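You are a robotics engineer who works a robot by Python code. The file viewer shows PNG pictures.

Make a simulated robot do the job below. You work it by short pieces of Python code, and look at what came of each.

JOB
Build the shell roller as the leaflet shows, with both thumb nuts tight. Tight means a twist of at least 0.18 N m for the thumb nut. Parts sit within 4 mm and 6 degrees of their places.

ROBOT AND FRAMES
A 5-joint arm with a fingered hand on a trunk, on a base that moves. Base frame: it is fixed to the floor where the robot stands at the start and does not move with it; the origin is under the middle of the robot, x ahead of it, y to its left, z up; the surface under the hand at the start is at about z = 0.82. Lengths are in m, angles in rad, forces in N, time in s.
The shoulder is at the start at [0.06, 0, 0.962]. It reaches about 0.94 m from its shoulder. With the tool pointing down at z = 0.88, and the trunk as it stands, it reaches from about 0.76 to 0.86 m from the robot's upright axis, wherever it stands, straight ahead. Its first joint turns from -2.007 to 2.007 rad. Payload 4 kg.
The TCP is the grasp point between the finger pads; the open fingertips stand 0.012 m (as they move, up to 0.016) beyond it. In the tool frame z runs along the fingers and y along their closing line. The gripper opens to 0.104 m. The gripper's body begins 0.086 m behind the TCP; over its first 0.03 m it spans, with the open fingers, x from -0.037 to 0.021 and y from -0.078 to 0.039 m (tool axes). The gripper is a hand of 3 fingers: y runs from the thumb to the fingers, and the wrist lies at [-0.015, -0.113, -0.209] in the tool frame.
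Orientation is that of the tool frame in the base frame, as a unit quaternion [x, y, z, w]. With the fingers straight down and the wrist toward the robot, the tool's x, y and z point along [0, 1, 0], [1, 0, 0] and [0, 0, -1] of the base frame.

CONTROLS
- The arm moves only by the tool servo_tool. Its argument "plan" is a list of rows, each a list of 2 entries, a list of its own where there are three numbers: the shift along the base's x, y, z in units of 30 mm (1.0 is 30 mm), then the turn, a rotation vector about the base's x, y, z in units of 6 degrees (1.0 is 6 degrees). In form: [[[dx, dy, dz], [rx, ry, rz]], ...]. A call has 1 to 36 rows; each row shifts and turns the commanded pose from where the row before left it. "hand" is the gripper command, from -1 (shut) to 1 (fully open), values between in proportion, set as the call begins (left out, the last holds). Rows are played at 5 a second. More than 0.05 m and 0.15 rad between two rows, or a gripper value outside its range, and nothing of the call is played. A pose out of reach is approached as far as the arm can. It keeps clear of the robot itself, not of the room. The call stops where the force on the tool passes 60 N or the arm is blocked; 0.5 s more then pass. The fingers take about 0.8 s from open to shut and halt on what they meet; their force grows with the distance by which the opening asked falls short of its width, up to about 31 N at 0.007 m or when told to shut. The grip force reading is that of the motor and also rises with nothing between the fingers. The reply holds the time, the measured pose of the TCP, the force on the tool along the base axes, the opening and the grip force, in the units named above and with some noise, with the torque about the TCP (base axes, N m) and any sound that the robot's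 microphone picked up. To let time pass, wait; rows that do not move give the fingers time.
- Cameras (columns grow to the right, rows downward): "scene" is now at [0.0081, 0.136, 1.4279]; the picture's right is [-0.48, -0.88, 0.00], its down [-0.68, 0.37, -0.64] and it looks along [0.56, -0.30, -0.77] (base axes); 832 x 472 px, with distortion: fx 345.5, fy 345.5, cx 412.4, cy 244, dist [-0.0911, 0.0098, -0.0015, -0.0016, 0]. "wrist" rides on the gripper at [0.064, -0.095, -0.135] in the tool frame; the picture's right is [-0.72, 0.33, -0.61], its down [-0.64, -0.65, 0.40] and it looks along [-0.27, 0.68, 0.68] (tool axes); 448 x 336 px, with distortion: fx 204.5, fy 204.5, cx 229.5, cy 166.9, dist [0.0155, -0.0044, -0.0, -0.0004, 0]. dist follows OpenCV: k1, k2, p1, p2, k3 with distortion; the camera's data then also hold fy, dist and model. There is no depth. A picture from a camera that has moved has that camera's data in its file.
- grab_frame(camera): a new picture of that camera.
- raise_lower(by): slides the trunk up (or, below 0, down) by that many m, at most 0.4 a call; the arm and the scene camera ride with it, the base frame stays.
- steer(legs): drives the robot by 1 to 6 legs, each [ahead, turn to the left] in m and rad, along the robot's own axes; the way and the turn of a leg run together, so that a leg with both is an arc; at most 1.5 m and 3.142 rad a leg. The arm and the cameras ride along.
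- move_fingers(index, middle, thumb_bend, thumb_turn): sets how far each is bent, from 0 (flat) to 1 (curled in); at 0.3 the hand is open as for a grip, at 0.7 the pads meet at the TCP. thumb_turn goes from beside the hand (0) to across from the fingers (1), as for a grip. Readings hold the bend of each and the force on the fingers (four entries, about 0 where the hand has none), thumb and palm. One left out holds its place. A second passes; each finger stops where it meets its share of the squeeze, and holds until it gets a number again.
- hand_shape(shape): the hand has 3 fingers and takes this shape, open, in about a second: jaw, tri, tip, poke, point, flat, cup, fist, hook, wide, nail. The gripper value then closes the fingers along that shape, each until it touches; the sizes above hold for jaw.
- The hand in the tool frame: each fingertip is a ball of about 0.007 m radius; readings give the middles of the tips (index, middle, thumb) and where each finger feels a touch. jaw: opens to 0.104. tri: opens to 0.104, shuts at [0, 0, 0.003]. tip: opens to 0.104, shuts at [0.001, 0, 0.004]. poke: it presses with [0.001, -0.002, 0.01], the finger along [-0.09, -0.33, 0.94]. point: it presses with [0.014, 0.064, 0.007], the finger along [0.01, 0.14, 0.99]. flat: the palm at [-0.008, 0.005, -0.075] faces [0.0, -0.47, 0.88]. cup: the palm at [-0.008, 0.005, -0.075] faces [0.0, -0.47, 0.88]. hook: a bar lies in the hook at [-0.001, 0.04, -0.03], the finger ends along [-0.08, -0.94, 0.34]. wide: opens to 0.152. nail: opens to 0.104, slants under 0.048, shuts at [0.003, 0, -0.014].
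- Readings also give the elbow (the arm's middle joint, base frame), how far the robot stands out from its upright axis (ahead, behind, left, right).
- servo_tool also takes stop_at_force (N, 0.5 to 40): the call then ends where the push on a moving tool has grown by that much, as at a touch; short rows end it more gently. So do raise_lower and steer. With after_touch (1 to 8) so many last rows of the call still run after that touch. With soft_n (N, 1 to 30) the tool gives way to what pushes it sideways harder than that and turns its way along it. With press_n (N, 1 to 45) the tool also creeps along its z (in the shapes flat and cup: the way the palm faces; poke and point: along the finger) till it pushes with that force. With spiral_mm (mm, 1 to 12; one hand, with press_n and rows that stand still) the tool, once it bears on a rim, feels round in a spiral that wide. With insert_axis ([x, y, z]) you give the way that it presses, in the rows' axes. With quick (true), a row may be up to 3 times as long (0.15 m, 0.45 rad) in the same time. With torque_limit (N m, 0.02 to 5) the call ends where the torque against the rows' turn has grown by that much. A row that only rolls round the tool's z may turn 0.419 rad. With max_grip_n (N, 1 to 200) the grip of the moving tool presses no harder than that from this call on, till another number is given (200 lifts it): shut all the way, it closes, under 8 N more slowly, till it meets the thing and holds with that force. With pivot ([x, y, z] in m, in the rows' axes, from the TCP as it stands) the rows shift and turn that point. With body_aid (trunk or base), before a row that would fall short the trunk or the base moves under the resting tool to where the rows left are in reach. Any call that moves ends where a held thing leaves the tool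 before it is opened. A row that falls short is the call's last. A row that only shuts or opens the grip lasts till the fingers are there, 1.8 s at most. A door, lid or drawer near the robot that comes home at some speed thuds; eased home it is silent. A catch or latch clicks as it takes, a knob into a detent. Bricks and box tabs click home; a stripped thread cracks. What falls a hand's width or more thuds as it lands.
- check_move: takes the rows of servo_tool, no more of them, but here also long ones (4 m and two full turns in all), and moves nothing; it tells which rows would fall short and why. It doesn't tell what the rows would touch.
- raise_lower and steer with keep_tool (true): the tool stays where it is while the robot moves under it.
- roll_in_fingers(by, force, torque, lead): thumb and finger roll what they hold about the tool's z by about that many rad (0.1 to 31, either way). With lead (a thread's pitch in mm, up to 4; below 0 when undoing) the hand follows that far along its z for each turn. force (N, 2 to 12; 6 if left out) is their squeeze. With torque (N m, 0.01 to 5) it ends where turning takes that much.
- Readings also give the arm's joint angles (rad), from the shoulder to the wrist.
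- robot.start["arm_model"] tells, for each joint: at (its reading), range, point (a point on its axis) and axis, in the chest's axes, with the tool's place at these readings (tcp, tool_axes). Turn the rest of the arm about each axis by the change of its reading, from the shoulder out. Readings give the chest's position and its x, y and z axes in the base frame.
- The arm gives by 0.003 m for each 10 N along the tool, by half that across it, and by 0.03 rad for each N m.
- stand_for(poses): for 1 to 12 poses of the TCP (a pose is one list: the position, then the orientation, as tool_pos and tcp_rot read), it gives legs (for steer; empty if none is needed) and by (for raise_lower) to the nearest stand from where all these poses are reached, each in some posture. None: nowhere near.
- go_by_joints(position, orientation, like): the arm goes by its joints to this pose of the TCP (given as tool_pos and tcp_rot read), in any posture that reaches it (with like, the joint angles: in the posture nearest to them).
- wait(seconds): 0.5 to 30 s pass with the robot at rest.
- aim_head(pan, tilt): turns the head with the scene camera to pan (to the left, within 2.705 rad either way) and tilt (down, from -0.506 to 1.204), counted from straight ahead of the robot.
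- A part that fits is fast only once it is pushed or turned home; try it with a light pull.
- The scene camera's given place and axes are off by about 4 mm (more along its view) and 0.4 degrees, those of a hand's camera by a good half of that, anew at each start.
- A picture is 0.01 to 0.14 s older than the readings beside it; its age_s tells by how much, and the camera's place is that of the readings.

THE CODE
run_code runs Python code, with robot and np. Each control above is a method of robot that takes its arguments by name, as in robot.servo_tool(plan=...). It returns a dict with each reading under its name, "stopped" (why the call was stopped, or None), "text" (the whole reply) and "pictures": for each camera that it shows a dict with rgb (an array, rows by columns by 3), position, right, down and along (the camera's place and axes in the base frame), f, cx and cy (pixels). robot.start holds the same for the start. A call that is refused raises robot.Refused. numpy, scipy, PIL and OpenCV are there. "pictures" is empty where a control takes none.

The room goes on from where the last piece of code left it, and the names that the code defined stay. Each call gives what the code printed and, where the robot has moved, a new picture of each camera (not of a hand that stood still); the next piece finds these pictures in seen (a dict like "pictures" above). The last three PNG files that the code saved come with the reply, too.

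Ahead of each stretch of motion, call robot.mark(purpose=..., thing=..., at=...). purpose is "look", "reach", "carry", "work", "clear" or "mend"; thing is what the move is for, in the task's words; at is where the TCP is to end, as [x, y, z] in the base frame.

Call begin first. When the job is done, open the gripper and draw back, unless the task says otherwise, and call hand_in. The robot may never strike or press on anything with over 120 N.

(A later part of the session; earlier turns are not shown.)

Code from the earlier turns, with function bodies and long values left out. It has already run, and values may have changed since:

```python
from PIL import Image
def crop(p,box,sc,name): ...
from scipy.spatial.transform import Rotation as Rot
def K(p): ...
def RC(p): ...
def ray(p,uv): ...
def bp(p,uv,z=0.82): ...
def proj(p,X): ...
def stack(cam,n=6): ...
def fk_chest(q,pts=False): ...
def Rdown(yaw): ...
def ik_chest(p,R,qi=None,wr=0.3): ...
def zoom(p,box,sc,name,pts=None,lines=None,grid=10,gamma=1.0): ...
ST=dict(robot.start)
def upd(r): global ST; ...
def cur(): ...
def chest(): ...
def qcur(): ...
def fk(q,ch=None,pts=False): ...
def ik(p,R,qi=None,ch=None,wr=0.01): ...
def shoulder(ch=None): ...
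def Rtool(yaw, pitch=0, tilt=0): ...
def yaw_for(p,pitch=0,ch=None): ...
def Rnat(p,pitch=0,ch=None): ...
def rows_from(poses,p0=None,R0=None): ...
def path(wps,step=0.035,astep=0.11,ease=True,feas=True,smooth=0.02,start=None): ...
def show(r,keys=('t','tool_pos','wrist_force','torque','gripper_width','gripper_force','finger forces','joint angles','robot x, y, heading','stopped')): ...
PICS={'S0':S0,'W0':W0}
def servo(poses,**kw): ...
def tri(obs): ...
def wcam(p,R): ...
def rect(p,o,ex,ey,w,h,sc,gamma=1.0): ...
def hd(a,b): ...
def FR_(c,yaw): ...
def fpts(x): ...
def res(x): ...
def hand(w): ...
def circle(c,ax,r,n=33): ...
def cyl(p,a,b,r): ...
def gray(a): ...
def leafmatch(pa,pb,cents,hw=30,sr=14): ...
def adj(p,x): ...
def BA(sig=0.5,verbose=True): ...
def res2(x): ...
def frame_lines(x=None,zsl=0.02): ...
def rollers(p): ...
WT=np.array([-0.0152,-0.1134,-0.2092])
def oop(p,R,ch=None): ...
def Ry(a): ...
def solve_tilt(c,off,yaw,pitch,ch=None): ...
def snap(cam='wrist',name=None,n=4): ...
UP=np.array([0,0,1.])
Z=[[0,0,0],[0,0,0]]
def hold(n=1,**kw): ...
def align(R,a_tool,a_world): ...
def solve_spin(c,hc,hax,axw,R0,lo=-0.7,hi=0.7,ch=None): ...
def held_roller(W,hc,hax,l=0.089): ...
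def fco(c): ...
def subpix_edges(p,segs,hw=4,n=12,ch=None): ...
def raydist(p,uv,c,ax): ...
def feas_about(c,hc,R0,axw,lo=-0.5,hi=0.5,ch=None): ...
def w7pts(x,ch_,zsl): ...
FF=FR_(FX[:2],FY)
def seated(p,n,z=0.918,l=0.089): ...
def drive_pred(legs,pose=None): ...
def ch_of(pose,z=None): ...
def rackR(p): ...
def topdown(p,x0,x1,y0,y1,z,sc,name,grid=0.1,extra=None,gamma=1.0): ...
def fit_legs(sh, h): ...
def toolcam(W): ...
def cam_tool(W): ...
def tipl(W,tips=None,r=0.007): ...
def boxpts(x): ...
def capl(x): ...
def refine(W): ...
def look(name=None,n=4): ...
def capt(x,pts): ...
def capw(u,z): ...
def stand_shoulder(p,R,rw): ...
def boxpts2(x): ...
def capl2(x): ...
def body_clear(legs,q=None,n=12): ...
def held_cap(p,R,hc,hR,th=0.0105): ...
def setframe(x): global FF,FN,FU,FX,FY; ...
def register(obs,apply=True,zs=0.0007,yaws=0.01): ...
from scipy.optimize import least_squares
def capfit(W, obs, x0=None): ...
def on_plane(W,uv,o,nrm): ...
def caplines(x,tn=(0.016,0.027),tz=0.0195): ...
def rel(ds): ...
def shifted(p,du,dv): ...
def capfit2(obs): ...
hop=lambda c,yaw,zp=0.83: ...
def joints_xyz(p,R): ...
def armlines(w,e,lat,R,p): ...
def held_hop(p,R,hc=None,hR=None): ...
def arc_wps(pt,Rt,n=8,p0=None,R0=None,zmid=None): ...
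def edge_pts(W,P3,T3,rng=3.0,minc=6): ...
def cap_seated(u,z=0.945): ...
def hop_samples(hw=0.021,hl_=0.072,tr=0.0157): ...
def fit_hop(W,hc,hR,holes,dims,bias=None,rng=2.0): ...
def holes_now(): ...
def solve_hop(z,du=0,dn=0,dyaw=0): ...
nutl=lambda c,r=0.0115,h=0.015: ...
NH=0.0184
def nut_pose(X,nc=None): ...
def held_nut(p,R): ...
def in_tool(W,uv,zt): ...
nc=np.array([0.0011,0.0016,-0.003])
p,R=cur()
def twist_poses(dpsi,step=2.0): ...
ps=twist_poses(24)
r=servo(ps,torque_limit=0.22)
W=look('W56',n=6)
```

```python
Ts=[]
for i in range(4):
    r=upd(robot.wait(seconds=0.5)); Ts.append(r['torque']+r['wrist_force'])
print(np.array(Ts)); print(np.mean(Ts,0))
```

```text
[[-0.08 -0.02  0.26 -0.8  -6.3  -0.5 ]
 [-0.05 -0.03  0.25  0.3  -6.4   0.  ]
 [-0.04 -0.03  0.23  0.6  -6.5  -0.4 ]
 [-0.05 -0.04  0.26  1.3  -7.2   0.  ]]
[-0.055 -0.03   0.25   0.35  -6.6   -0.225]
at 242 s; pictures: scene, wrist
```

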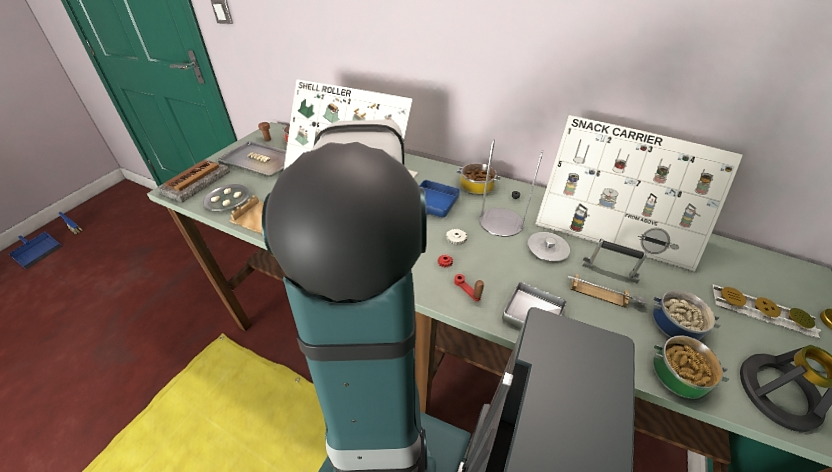

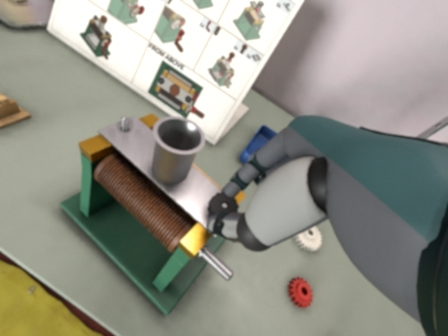

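```python
S=snap('scene','SE2',n=10)
N2=np.array([0.767,-0.55,0.8395]); RL=np.array([0.654,-0.446,1.063]); RR=np.array([0.621,-0.559,1.063])
rodl=lambda:[np.array([X,np.r_[X[:2],0.824]]) for X in (RL,RR)]
zoom(S,(460,110,600,250),7,'a.png',lines=rodl()+nutl(N2,0.012,0.018),gamma=0.9)
zoom(PICS['W45'],(270,230,448,336),6,'b.png',lines=rodl()+nutl(N2,0.012,0.018),gamma=0.9)
zoom(PICS['W44'],(230,200,448,336),5,'c.png',lines=rodl()+nutl(N2,0.012,0.018),gamma=0.9)
```

```text
at 242 s; pictures: a.png, b.png, c.png
```

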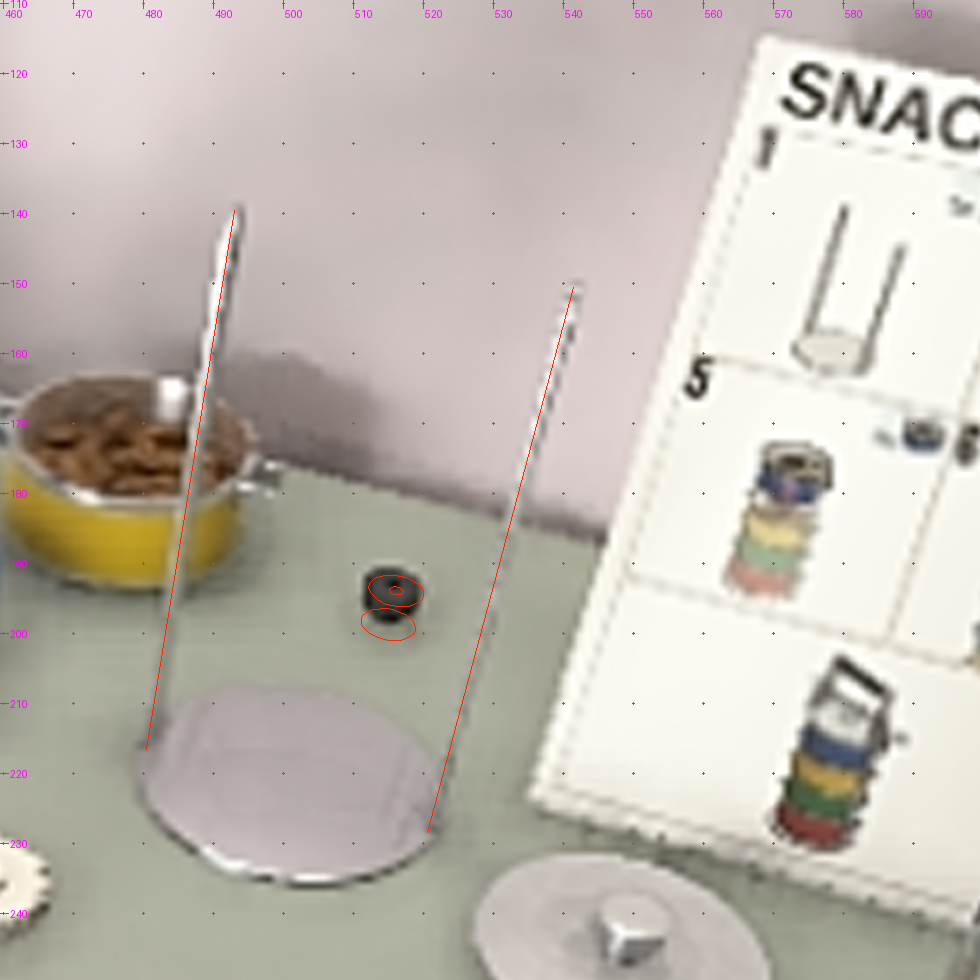

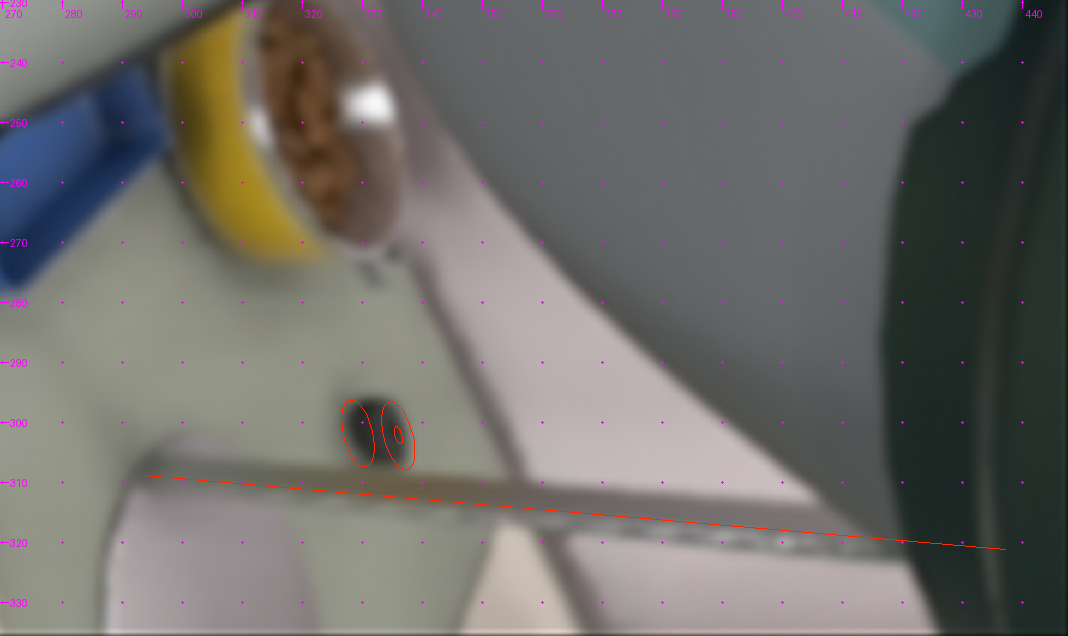

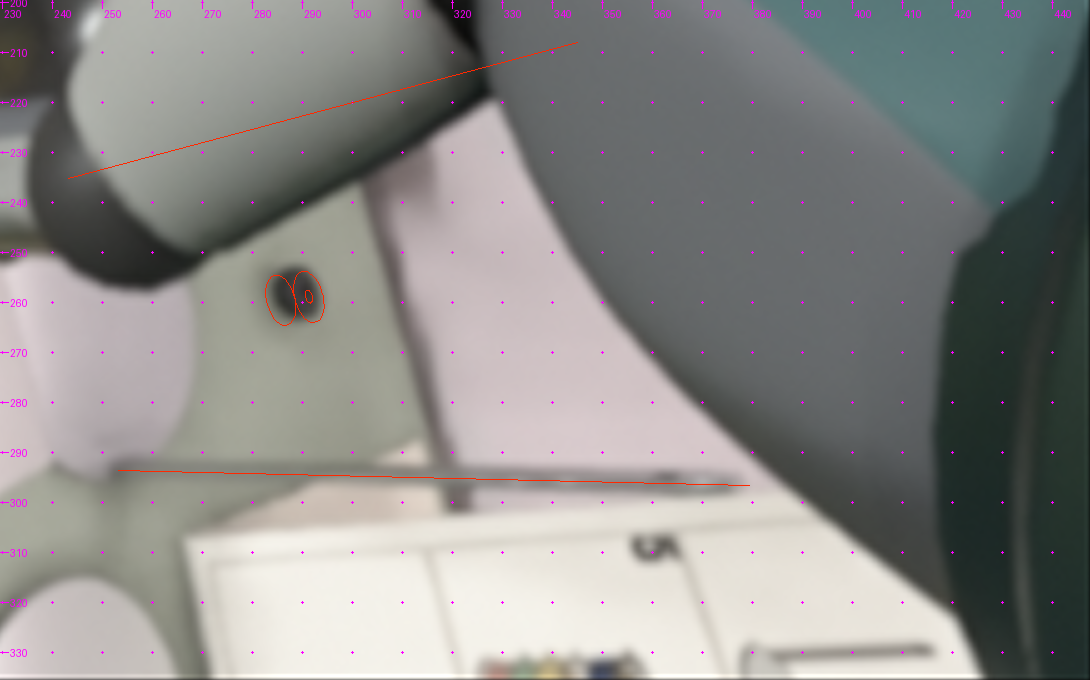

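```python
def arm_overlay(Pk,sh,e,hw=0.04,hh=0.04):
    p,R=Pk['tool']; w=p+R@WT; a=w-sh; a[2]=0; a/=np.linalg.norm(a); lat=np.cross(UP,a); f=(w-e)/np.linalg.norm(w-e); up=np.cross(f,lat)
    L=[np.array([w-f*d+lat*hw*i+up*hh*j for i,j in [(-1,-1),(1,-1),(1,1),(-1,1),(-1,-1)]]) for d in (0.05,0.12)]
    L+=[circle(w+lat*s*hw,lat,0.02) for s in (-1,1)]+[circle(w,w-Pk['position'],0.04)]
    return L
def elbow_of(sh,w,l1=0.3415,l2=0.358):
    d=w-sh; D=np.linalg.norm(d); a=(l1**2-l2**2+D**2)/(2*D); h=np.sqrt(max(l1**2-a*a,0)); u=d/D; v=UP-u*(u@UP); v/=np.linalg.norm(v); return sh+u*a+v*h
shA=np.array([0.0073,-0.7375,0.9625])
for k,f,box,sc in [('SD8','a.png',(290,30,500,230),5),('SD2','b.png',(190,80,360,240),6)]:
    Pk=PICS[k]; w=Pk['tool'][0]+Pk['tool'][1]@WT
    zoom(Pk,box,sc,f,lines=arm_overlay(Pk,shA,elbow_of(shA,w)),gamma=0.7)
Pk=PICS['SB4']; w=Pk['tool'][0]+Pk['tool'][1]@WT; uv=proj(Pk,w[None])[0].astype(int); print(uv)
zoom(Pk,(uv[0]-70,uv[1]-60,uv[0]+100,uv[1]+110),6,'c.png',lines=[circle(w,w-Pk['position'],0.04)],gamma=0.7)
```

```text
[316 158]
at 242 s; pictures: a.png, b.png, c.png
```

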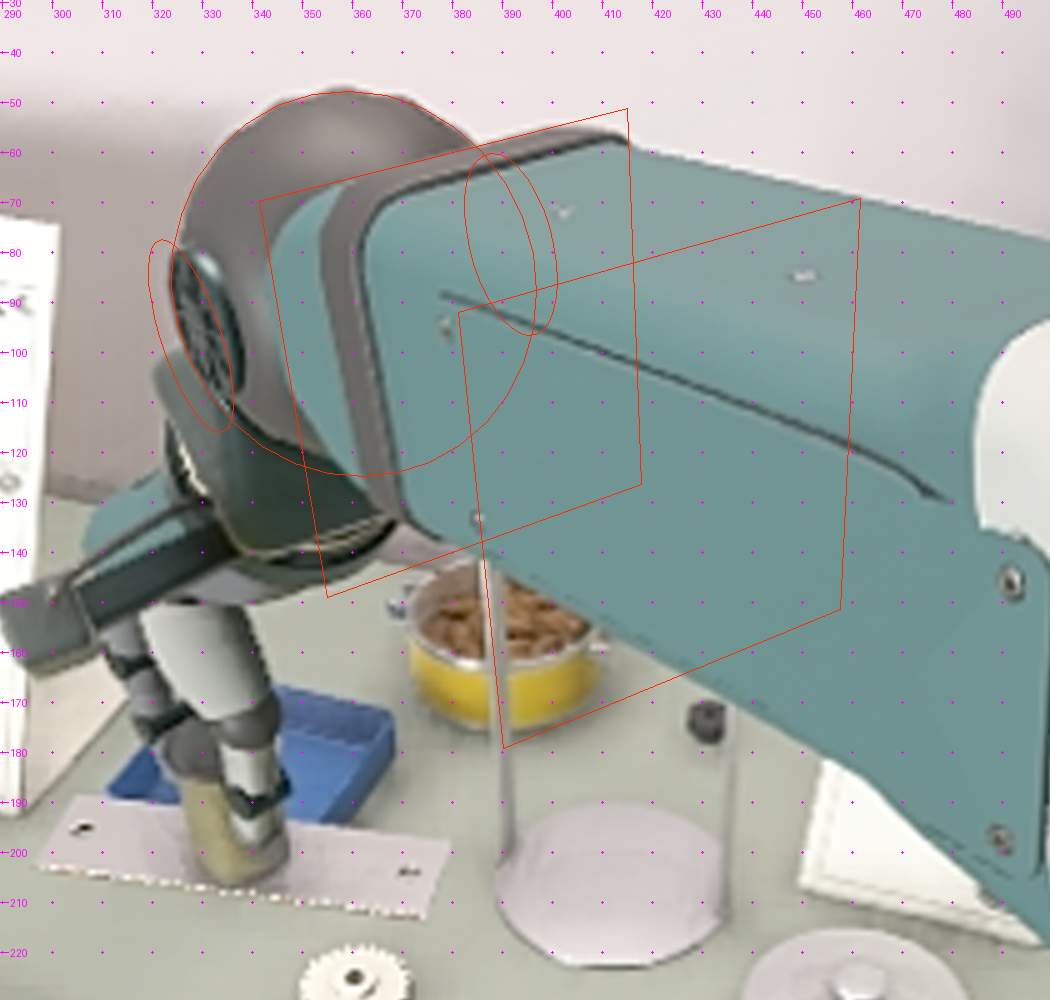

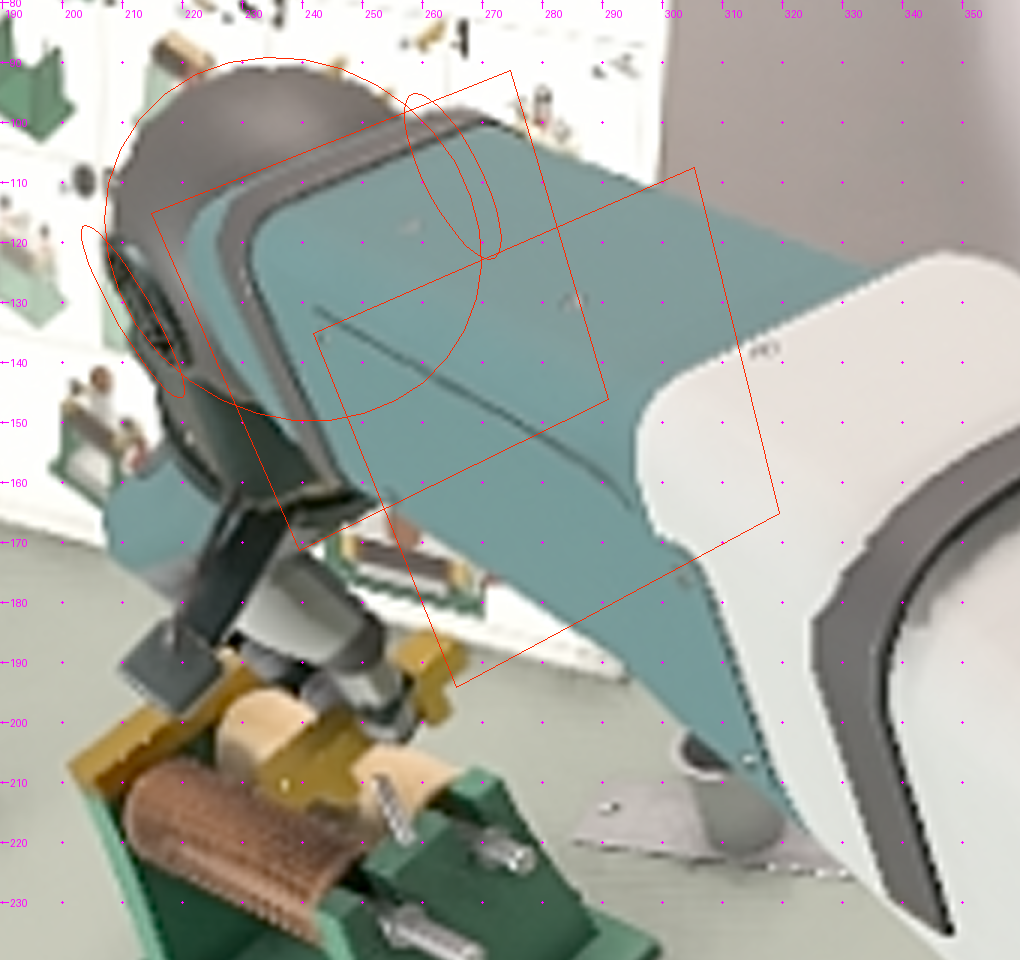

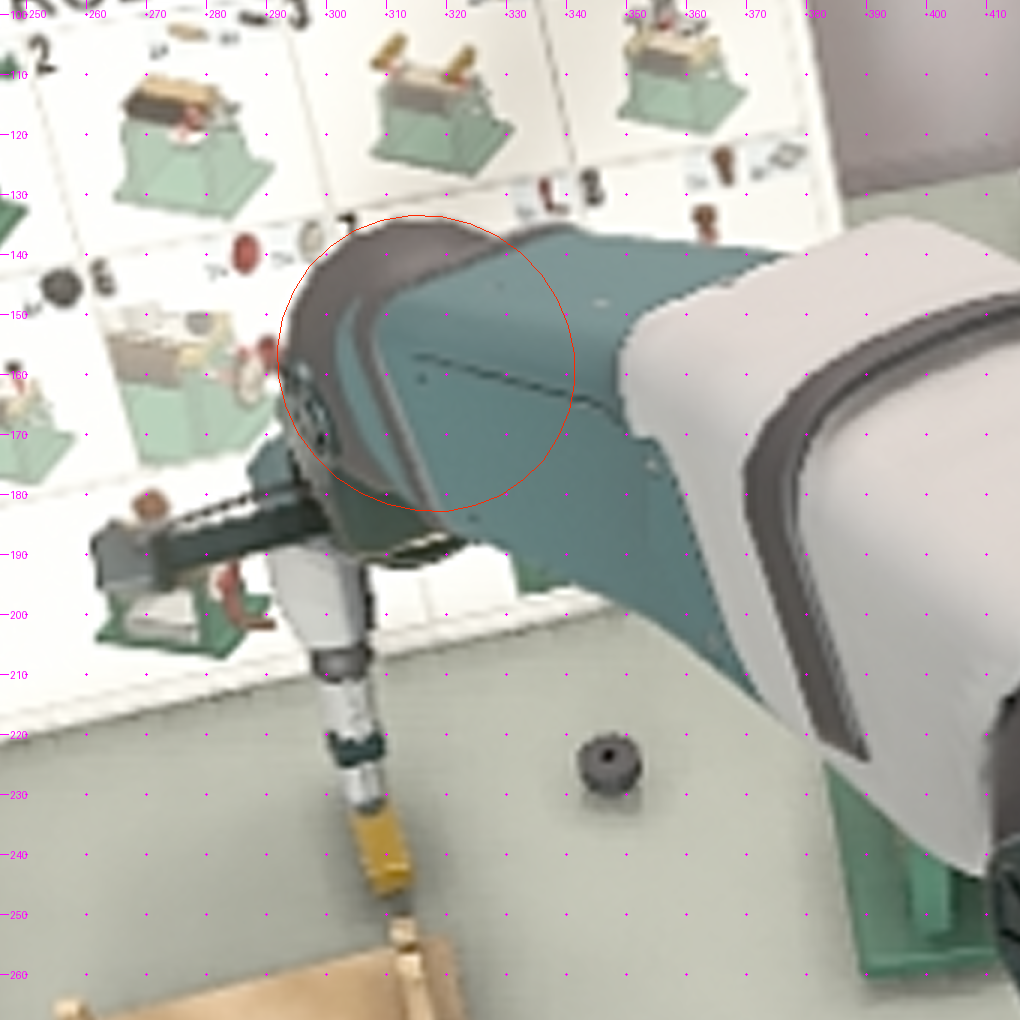

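```python
N2=np.array([0.7655,-0.5485,0.8395]); RM=(RL+RR)/2
d=(N2-RM)[:2]; a2=np.arctan2(d[1],d[0])-np.arcsin(0.015/np.linalg.norm(d)); print(np.degrees(a2))
def fit_legs2(sh,h):
    h0=drive_pred([])[2]
    f=lambda x:(lambda P:P[:2]+0.06*np.array([np.cos(P[2]),np.sin(P[2])])-sh)(drive_pred([[x[0],0],[x[1],h-h0]]))
    r=least_squares(f,[0.05,0.05]); return [[float(r.x[0]),0.0],[float(r.x[1]),float(h-h0)]]
for rr_ in (0.635,0.65):
  for h in (0.45,0.6):
    sh2=RM[:2]-rr_*np.array([np.cos(a2),np.sin(a2)]); legs=fit_legs2(sh2,h); pose=drive_pred(legs)
    print(rr_,h,np.round(sh2,3),np.round(legs,3).tolist(),np.round(pose,3),np.round(body_clear(legs)[:,:3].min(0),3))
    for dz in (0,0.1):
        c_,A_=ch_of(pose); ch=(c_+UP*dz,A_)
        out=[]
        for X in (N2,np.r_[N2[:2],0.99],FF(-0.0614,0,0.963),FF(-0.0614,0,1.0)):
            q,e,er=ik(X,Rnat(X,0,ch),qcur(),ch); out.append((np.round(q,2).tolist(),round(e*1000,1)))
        print('  ',dz,out)
```

```text
-26.098751703945453
0.635 0.45 [ 0.067 -0.223] [[0.104, 0.0], [0.049, -0.879]] [ 0.013 -0.249  0.45 ] [0.082 0.516 0.006]
   0 [([0.91, 1.0, 0.86, 0.64, -0.0], np.float64(0.0)), ([0.91, 1.1, 0.24, 1.15, 0.0], np.float64(0.0)), ([0.16, -0.05, 2.1, 0.45, -0.0], np.float64(0.0)), ([0.16, -0.09, 2.03, 0.55, -0.0], np.float64(0.0))]
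   0.1 [([0.91, 1.13, 0.9, 0.46, -0.0], np.float64(0.0)), ([0.91, 0.97, 0.77, 0.75, -0.0], np.float64(0.0)), ([0.16, 0.11, 2.25, 0.14, -0.0], np.float64(0.0)), ([0.16, 0.04, 2.2, 0.26, -0.0], np.float64(0.0))]
0.635 0.6 [ 0.067 -0.223] [[0.071, 0.0], [0.076, -0.729]] [ 0.018 -0.257  0.6  ] [ 0.071  0.513 -0.   ]
   0 [([1.06, 1.0, 0.86, 0.64, -0.0], np.float64(0.0)), ([1.06, 1.1, 0.23, 1.16, 0.0], np.float64(0.0)), ([0.31, -0.05, 2.1, 0.45, -0.0], np.float64(0.0)), ([0.31, -0.09, 2.03, 0.55, -0.0], np.float64(0.0))]
   0.1 [([1.06, 1.13, 0.9, 0.46, -0.0], np.float64(0.0)), ([1.06, 0.97, 0.77, 0.75, -0.0], np.float64(0.0)), ([0.31, 0.11, 2.25, 0.14, -0.0], np.float64(0.0)), ([0.31, 0.04, 2.2, 0.26, -0.0], np.float64(0.0))]
0.65 0.45 [ 0.054 -0.217] [[0.138, 0.0], [0.014, -0.879]] [-0.    -0.243  0.45 ] [0.094 0.519 0.021]
   0 [([0.91, 1.08, 0.7, 0.71, -0.0], np.float64(0.0)), ([0.91, 1.13, 0.21, 1.09, 0.0], np.float64(0.0)), ([0.18, -0.02, 2.07, 0.45, -0.0], np.float64(0.0)), ([0.18, -0.06, 2.0, 0.55, -0.0], np.float64(0.0))]
   0.1 [([0.91, 1.2, 0.76, 0.53, -0.0], np.float64(0.0)), ([0.91, 1.07, 0.59, 0.84, -0.0], np.float64(0.0)), ([0.18, 0.13, 2.21, 0.15, -0.0], np.float64(0.0)), ([0.18, 0.06, 2.17, 0.26, -0.0], np.float64(0.0))]
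0.65 0.6 [ 0.054 -0.217] [[0.112, 0.0], [0.034, -0.729]] [ 0.004 -0.25   0.6  ] [0.086 0.516 0.015]
   0 [([1.06, 1.08, 0.7, 0.71, -0.0], np.float64(0.0)), ([1.06, 1.13, 0.21, 1.09, 0.0], np.float64(0.0)), ([0.33, -0.02, 2.07, 0.45, -0.0], np.float64(0.0)), ([0.33, -0.06, 2.0, 0.55, -0.0], np.float64(0.0))]
   0.1 [([1.06, 1.2, 0.76, 0.53, -0.0], np.float64(0.0)), ([1.06, 1.07, 0.59, 0.84, -0.0], np.float64(0.0)), ([0.33, 0.13, 2.21, 0.15, -0.0], np.float64(0.0)), ([0.33, 0.06, 2.17, 0.26, -0.0], np.float64(0.0))]
at 242 s; pictures: none, as the robot has not moved
```

```python
p,R=cur()
robot.mark(purpose='clear',thing='first thumb nut',at=(p+UP*0.125).tolist())
r=hold(2,hand=hand(0.045))
pu=p+UP*0.028
r=servo(path([(pu,Rnat(pu))],step=0.012,astep=0.13))
r=upd(robot.raise_lower(by=0.1)); show(r)
W=look('W57',n=6)
zoom(W,(90,100,260,280),5.5,'a.png',gamma=0.8,lines=frame_lines())
```

```text
t: 243.6 | tool_pos: [0.4562, -0.1902, 0.9636] | wrist_force: [-0.5, -0.3, 0.0] | torque: [-0.01, -0.01, 0.0] | gripper_width: 0.0473 | gripper_force: 0.1 | finger forces: [0.0, 0.0, 0.1, 0.0, 0.1, 0.1] | joint angles: [1.11, 0.012, 0.0, 2.084, 0.0, 0.337, 0.483] | robot x, y, heading: [-0.0435, -0.3884, 1.327] | stopped: None
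t: 245.2 | tool_pos: [0.4556, -0.1924, 0.9902] | wrist_force: [0.7, 0.2, 0.7] | torque: [0.02, -0.02, -0.01] | gripper_width: 0.0473 | gripper_force: 0.1 | finger forces: [0.0, 0.1, 0.0, 0.1, 0.0, 0.1] | joint angles: [1.086, 0.028, 0.0, 1.943, 0.0, 0.524, 0.003] | robot x, y, heading: [-0.0435, -0.3884, 1.327] | stopped: None
  err [-0.1 -1.5  0.6] [ 0.0928 -0.0699 -0.3152]
t: 246.9 | tool_pos: [0.4556, -0.1931, 1.0882] | wrist_force: [0.4, 0.8, 0.4] | torque: [-0.04, 0.02, -0.03] | gripper_width: 0.0473 | gripper_force: 0.0 | finger forces: [0.0, 0.0, 0.0, 0.1, 0.0, 0.0] | joint angles: [1.086, 0.03, 0.0, 1.943, 0.0, 0.52, 0.003] | robot x, y, heading: [-0.0435, -0.3884, 1.327] | stopped: None
at 247 s; pictures: scene, wrist, a.png
```

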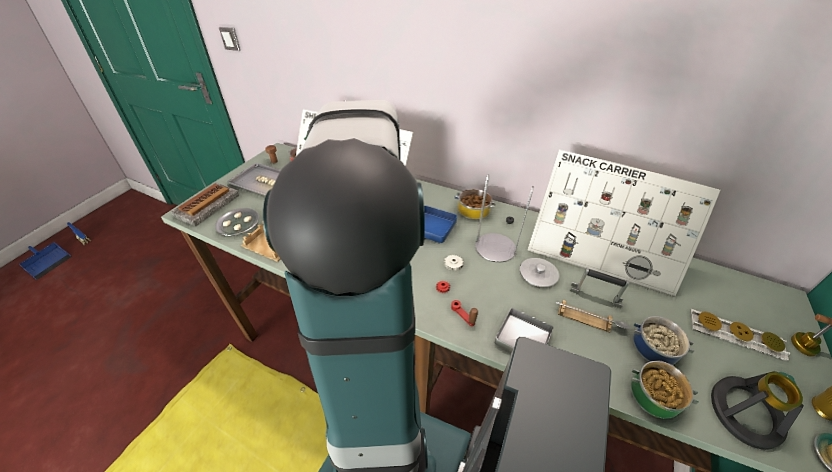

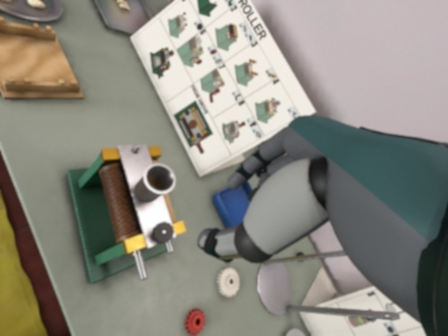

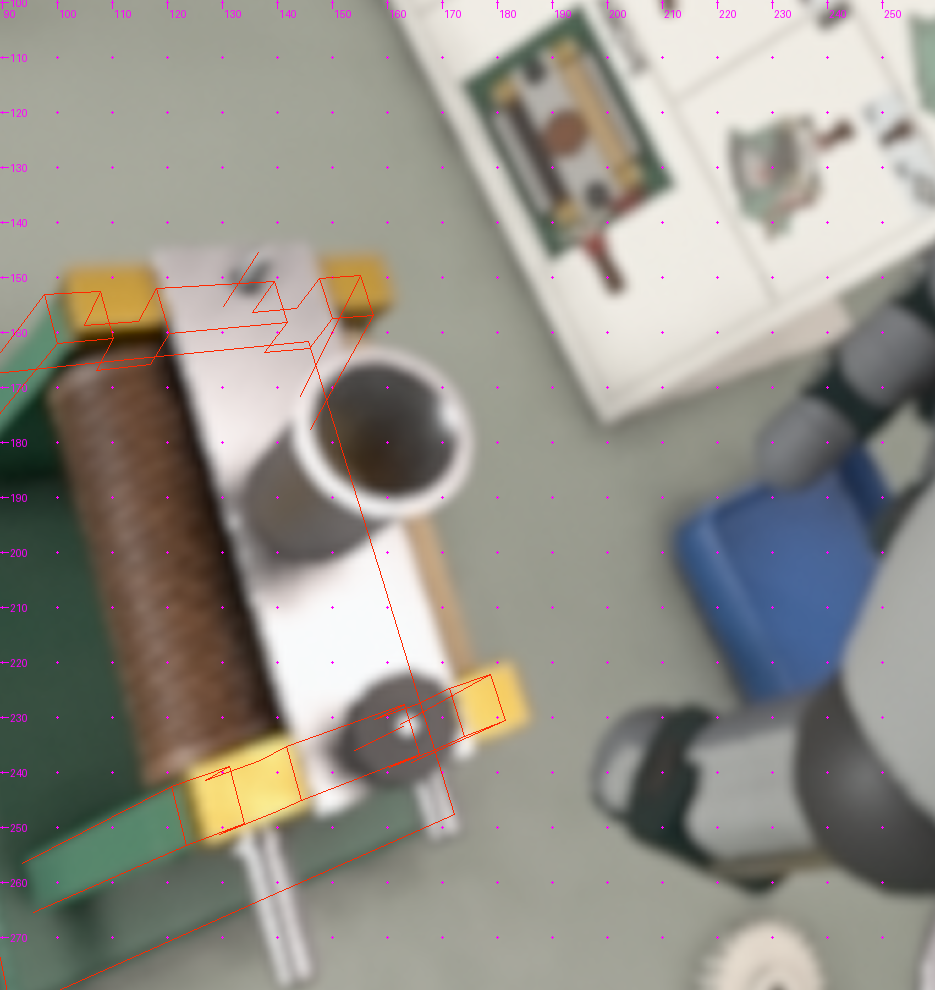

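```python
sh2=RM[:2]-0.655*np.array([np.cos(a2),np.sin(a2)]); legs=fit_legs2(sh2,0.56); print(legs, np.round(body_clear(legs,qcur())[-1],3))
robot.mark(purpose='reach',thing='second thumb nut',at=N2.tolist())
r=upd(robot.steer(legs=legs)); show(r); print(shoulder(),sh2)
W=look('W58',n=8); S=snap('scene','SF1',n=8)
zoom(W,(130,100,400,336),4,'a.png',lines=rodl()+nutl(N2,0.012,0.018),gamma=0.9)
```

```text
[[0.13059120261930665, 0.0], [0.017441870884120546, -0.7689463672910808]] [ 0.093  0.653  0.021  0.492 -0.453  1.087]
t: 250.5 | tool_pos: [0.4828, -0.4751, 1.0896] | wrist_force: [-0.6, 0.1, 0.7] | torque: [0.0, 0.0, -0.01] | gripper_width: 0.0473 | gripper_force: 0.0 | finger forces: [0.0, 0.0, 0.0, 0.1, 0.0, 0.0] | joint angles: [1.086, 0.03, 0.0, 1.941, 0.0, 0.524, 0.003] | robot x, y, heading: [-0.0043, -0.2461, 0.518] | stopped: None
[ 0.0511 -0.2178  1.062 ] [ 0.0493 -0.2144]
at 250 s; pictures: scene, wrist, a.png
```

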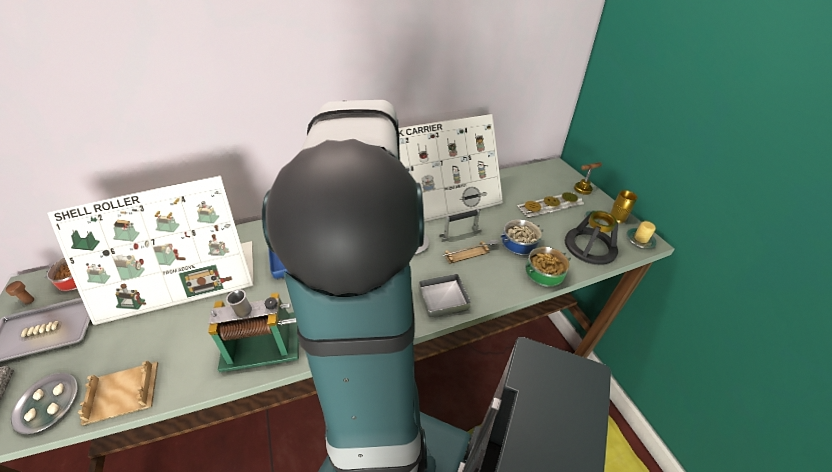

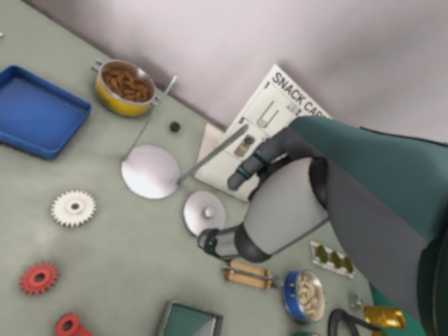

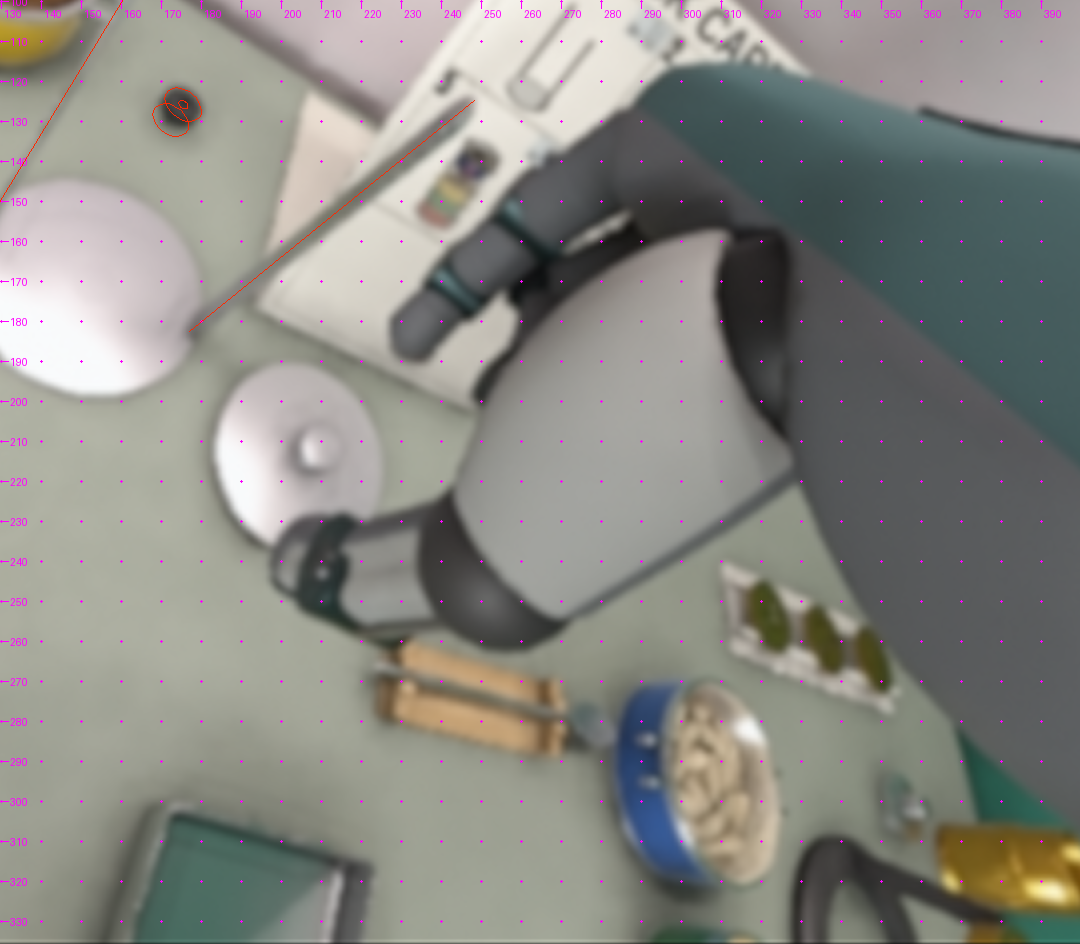

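```python
cb=np.array([0.067,-0.102,-0.142])
ims=[]
for k in ['SD8','SD7','SD2','SB4']:
    Pk=PICS[k]; c=Pk['tool'][0]+Pk['tool'][1]@cb; uv=proj(Pk,c[None])[0].astype(int)
    Rk=Pk['tool'][1]
    zoom(Pk,(uv[0]-25,uv[1]-35,uv[0]+45,uv[1]+25),7,'t.png',lines=[circle(c,c-Pk['position'],0.018),np.array([c,c-Rk[:,1]*0.03]),np.array([c-Rk[:,1]*0.03,c-Rk[:,1]*0.03-Rk[:,0]*0.03])],gamma=0.7); ims.append(np.array(Image.open('t.png')))
Image.fromarray(np.vstack([np.hstack(ims[:2]),np.hstack(ims[2:])])).save('a.png')
zoom(W,(110,60,260,200),7,'b.png',lines=rodl()+nutl(N2,0.012,0.018),gamma=0.9)
Rg=Rnat(N2); sh=shoulder(); w=N2+Rg@WT; a=(w-sh); a[2]=0; a/=np.linalg.norm(a); lat=np.cross(UP,a)
for X in (RL,RR,np.array([0.782,-0.637,1.09])): print('radial from TCP',round((X-N2)@a,4),'lateral from plane',round((X-sh)@lat,4))
```

```text
radial from TCP -0.1451 lateral from plane 0.0586
radial from TCP -0.1253 lateral from plane -0.0574
radial from TCP 0.0536 lateral from plane -0.0571
at 250 s; pictures: t.png, a.png, b.png
```

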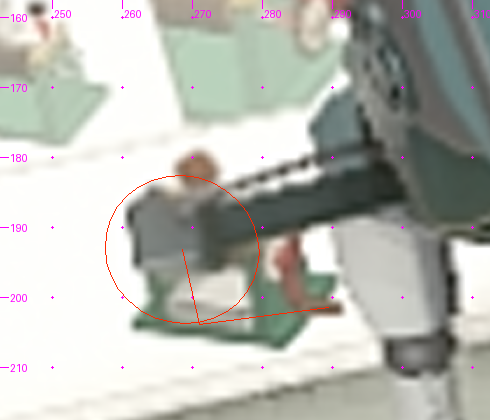

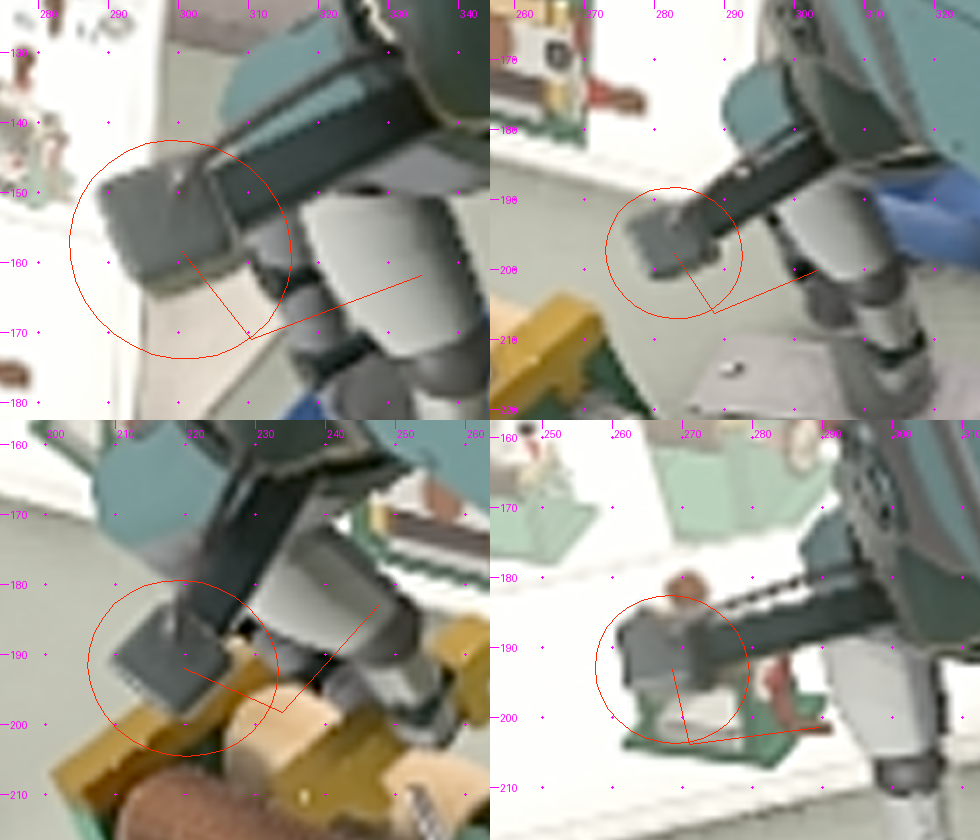

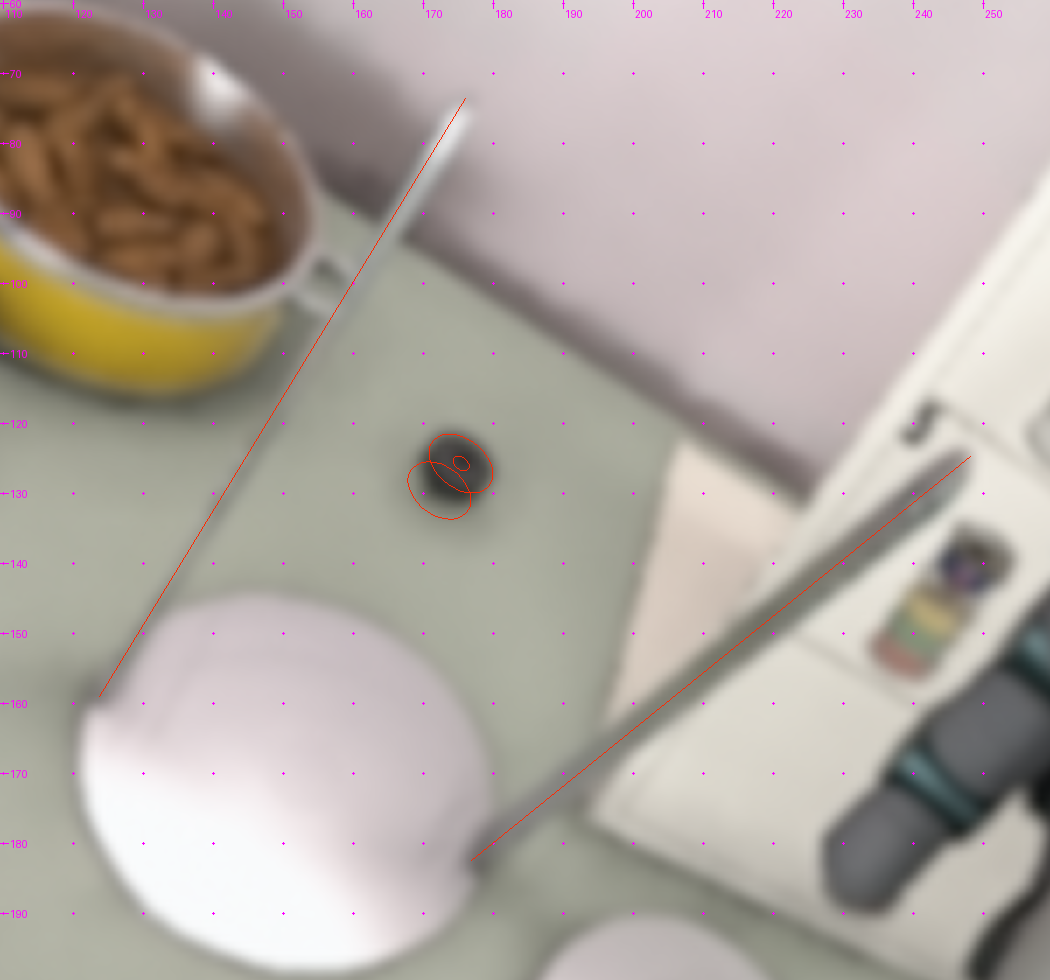

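```python
def inplane(rad,z):
    X=np.r_[N2[:2]+a[:2]*rad,z]; return X,Rg
ps=path([inplane(-0.22,1.08),inplane(-0.08,1.04),inplane(0,1.0),inplane(0,0.885)],step=0.024,smooth=0.02); print(len(ps),path.worst)
r=servo(ps)
W=look('W59',n=8); S=snap('scene','SF2',n=8)
uv=proj(W,N2[None])[0].astype(int)
zoom(W,(uv[0]-30,uv[1]-30,uv[0]+30,uv[1]+30),15,'a.png',lines=nutl(N2,0.012,0.011),gamma=0.6,grid=5)
zoom(S,(260,100,400,240),7,'b.png',lines=rodl())
```

```text
20 [np.float64(1.481572571019103e-07), np.float64(0.0013988574989698096)]
t: 255.4 | tool_pos: [0.7673, -0.5488, 0.8864] | wrist_force: [0.2, -0.3, -1.3] | torque: [-0.01, -0.01, -0.02] | gripper_width: 0.0473 | gripper_force: 0.1 | finger forces: [0.0, 0.1, 0.0, 0.0, 0.1, 0.0] | joint angles: [0.972, 1.162, 0.0, 0.707, 0.0, 0.63, 0.002] | robot x, y, heading: [-0.0042, -0.2461, 0.518] | stopped: None
  err [ 1.8 -0.3  1.4] [ 0.0986  0.0601 -0.0499]
at 255 s; pictures: scene, wrist, a.png, b.png
```

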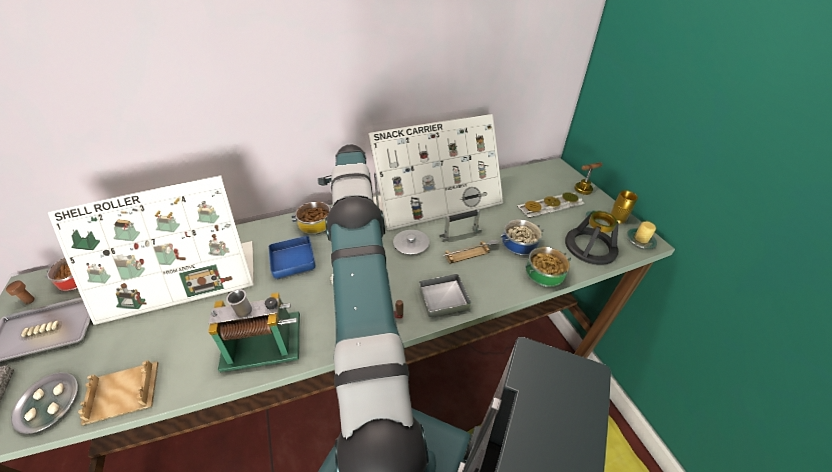

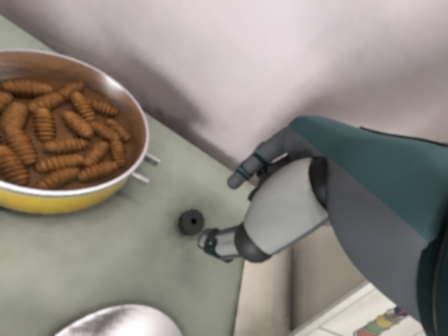

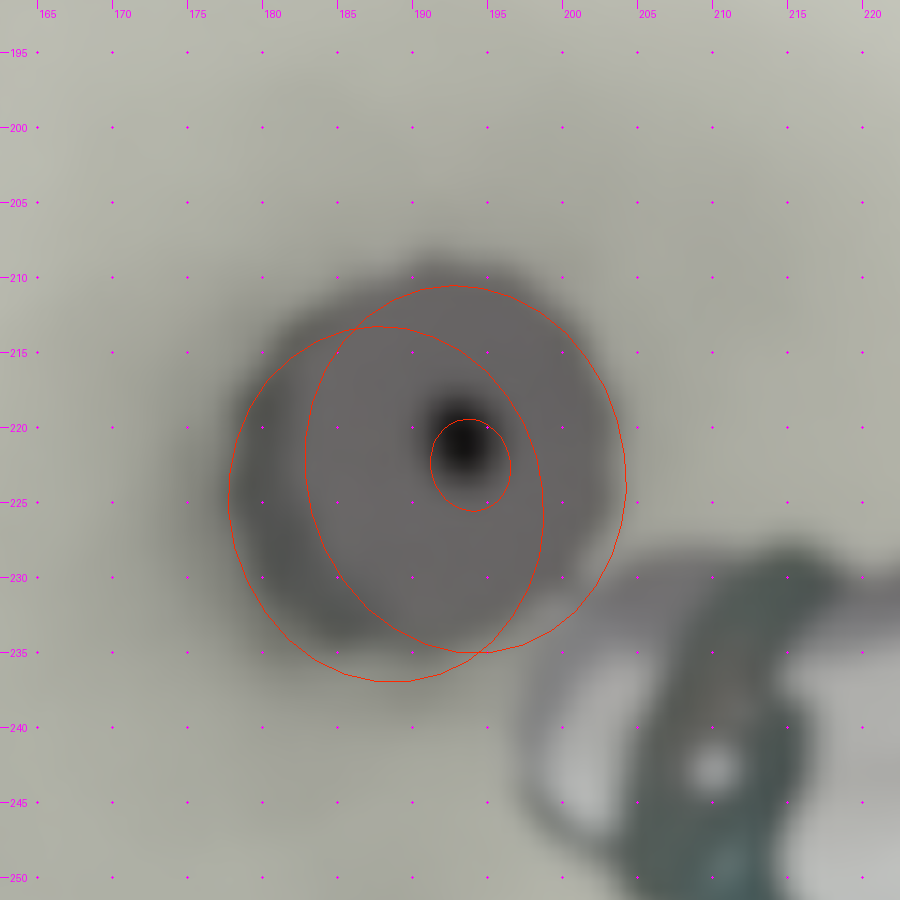

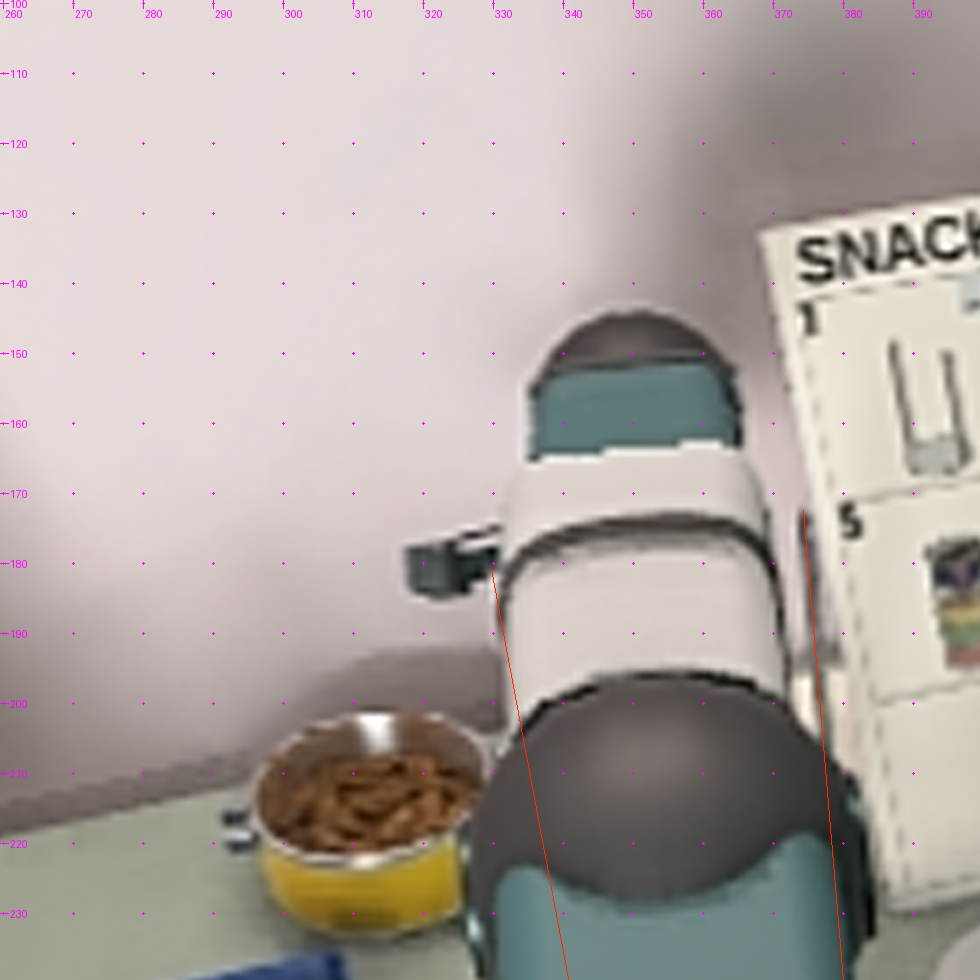

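```python
N2=bp(W,(193.4,220.9),0.8395); print(N2)
Rg=Rnat(N2); pg=N2-Rg@np.array([0.0012,0.0008,-0.003])
r=servo(path([(pg+UP*0.01,Rg),(pg+UP*0.0005,Rg)],step=0.012)+[(pg,Rg)],stop_at_force=4)
W=look('W60',n=8); p,R=cur(); print(R.T@(N2-p))
zoom(W,(185,175,255,245),14,'a.png',gamma=0.5,grid=5,lines=nutl(N2,0.012,0.011))
```

```text
[ 0.767  -0.5478  0.8395]
t: 257.8 | tool_pos: [0.7648, -0.5477, 0.8356] | wrist_force: [-0.1, 0.1, -0.4] | torque: [0.0, 0.04, 0.05] | gripper_width: 0.0473 | gripper_force: 0.1 | finger forces: [0.1, 0.1, 0.0, 0.0, 0.0, 0.0] | joint angles: [0.972, 1.211, 0.0, 0.754, 0.0, 0.531, 0.002] | robot x, y, heading: [-0.0042, -0.2461, 0.518] | stopped: None
  err [-0.9718  0.8203 -0.9   ] [ 0.0971  0.0608 -0.1372]
[ 0.0008  0.0023 -0.0032]
at 258 s; pictures: scene, wrist, a.png
```

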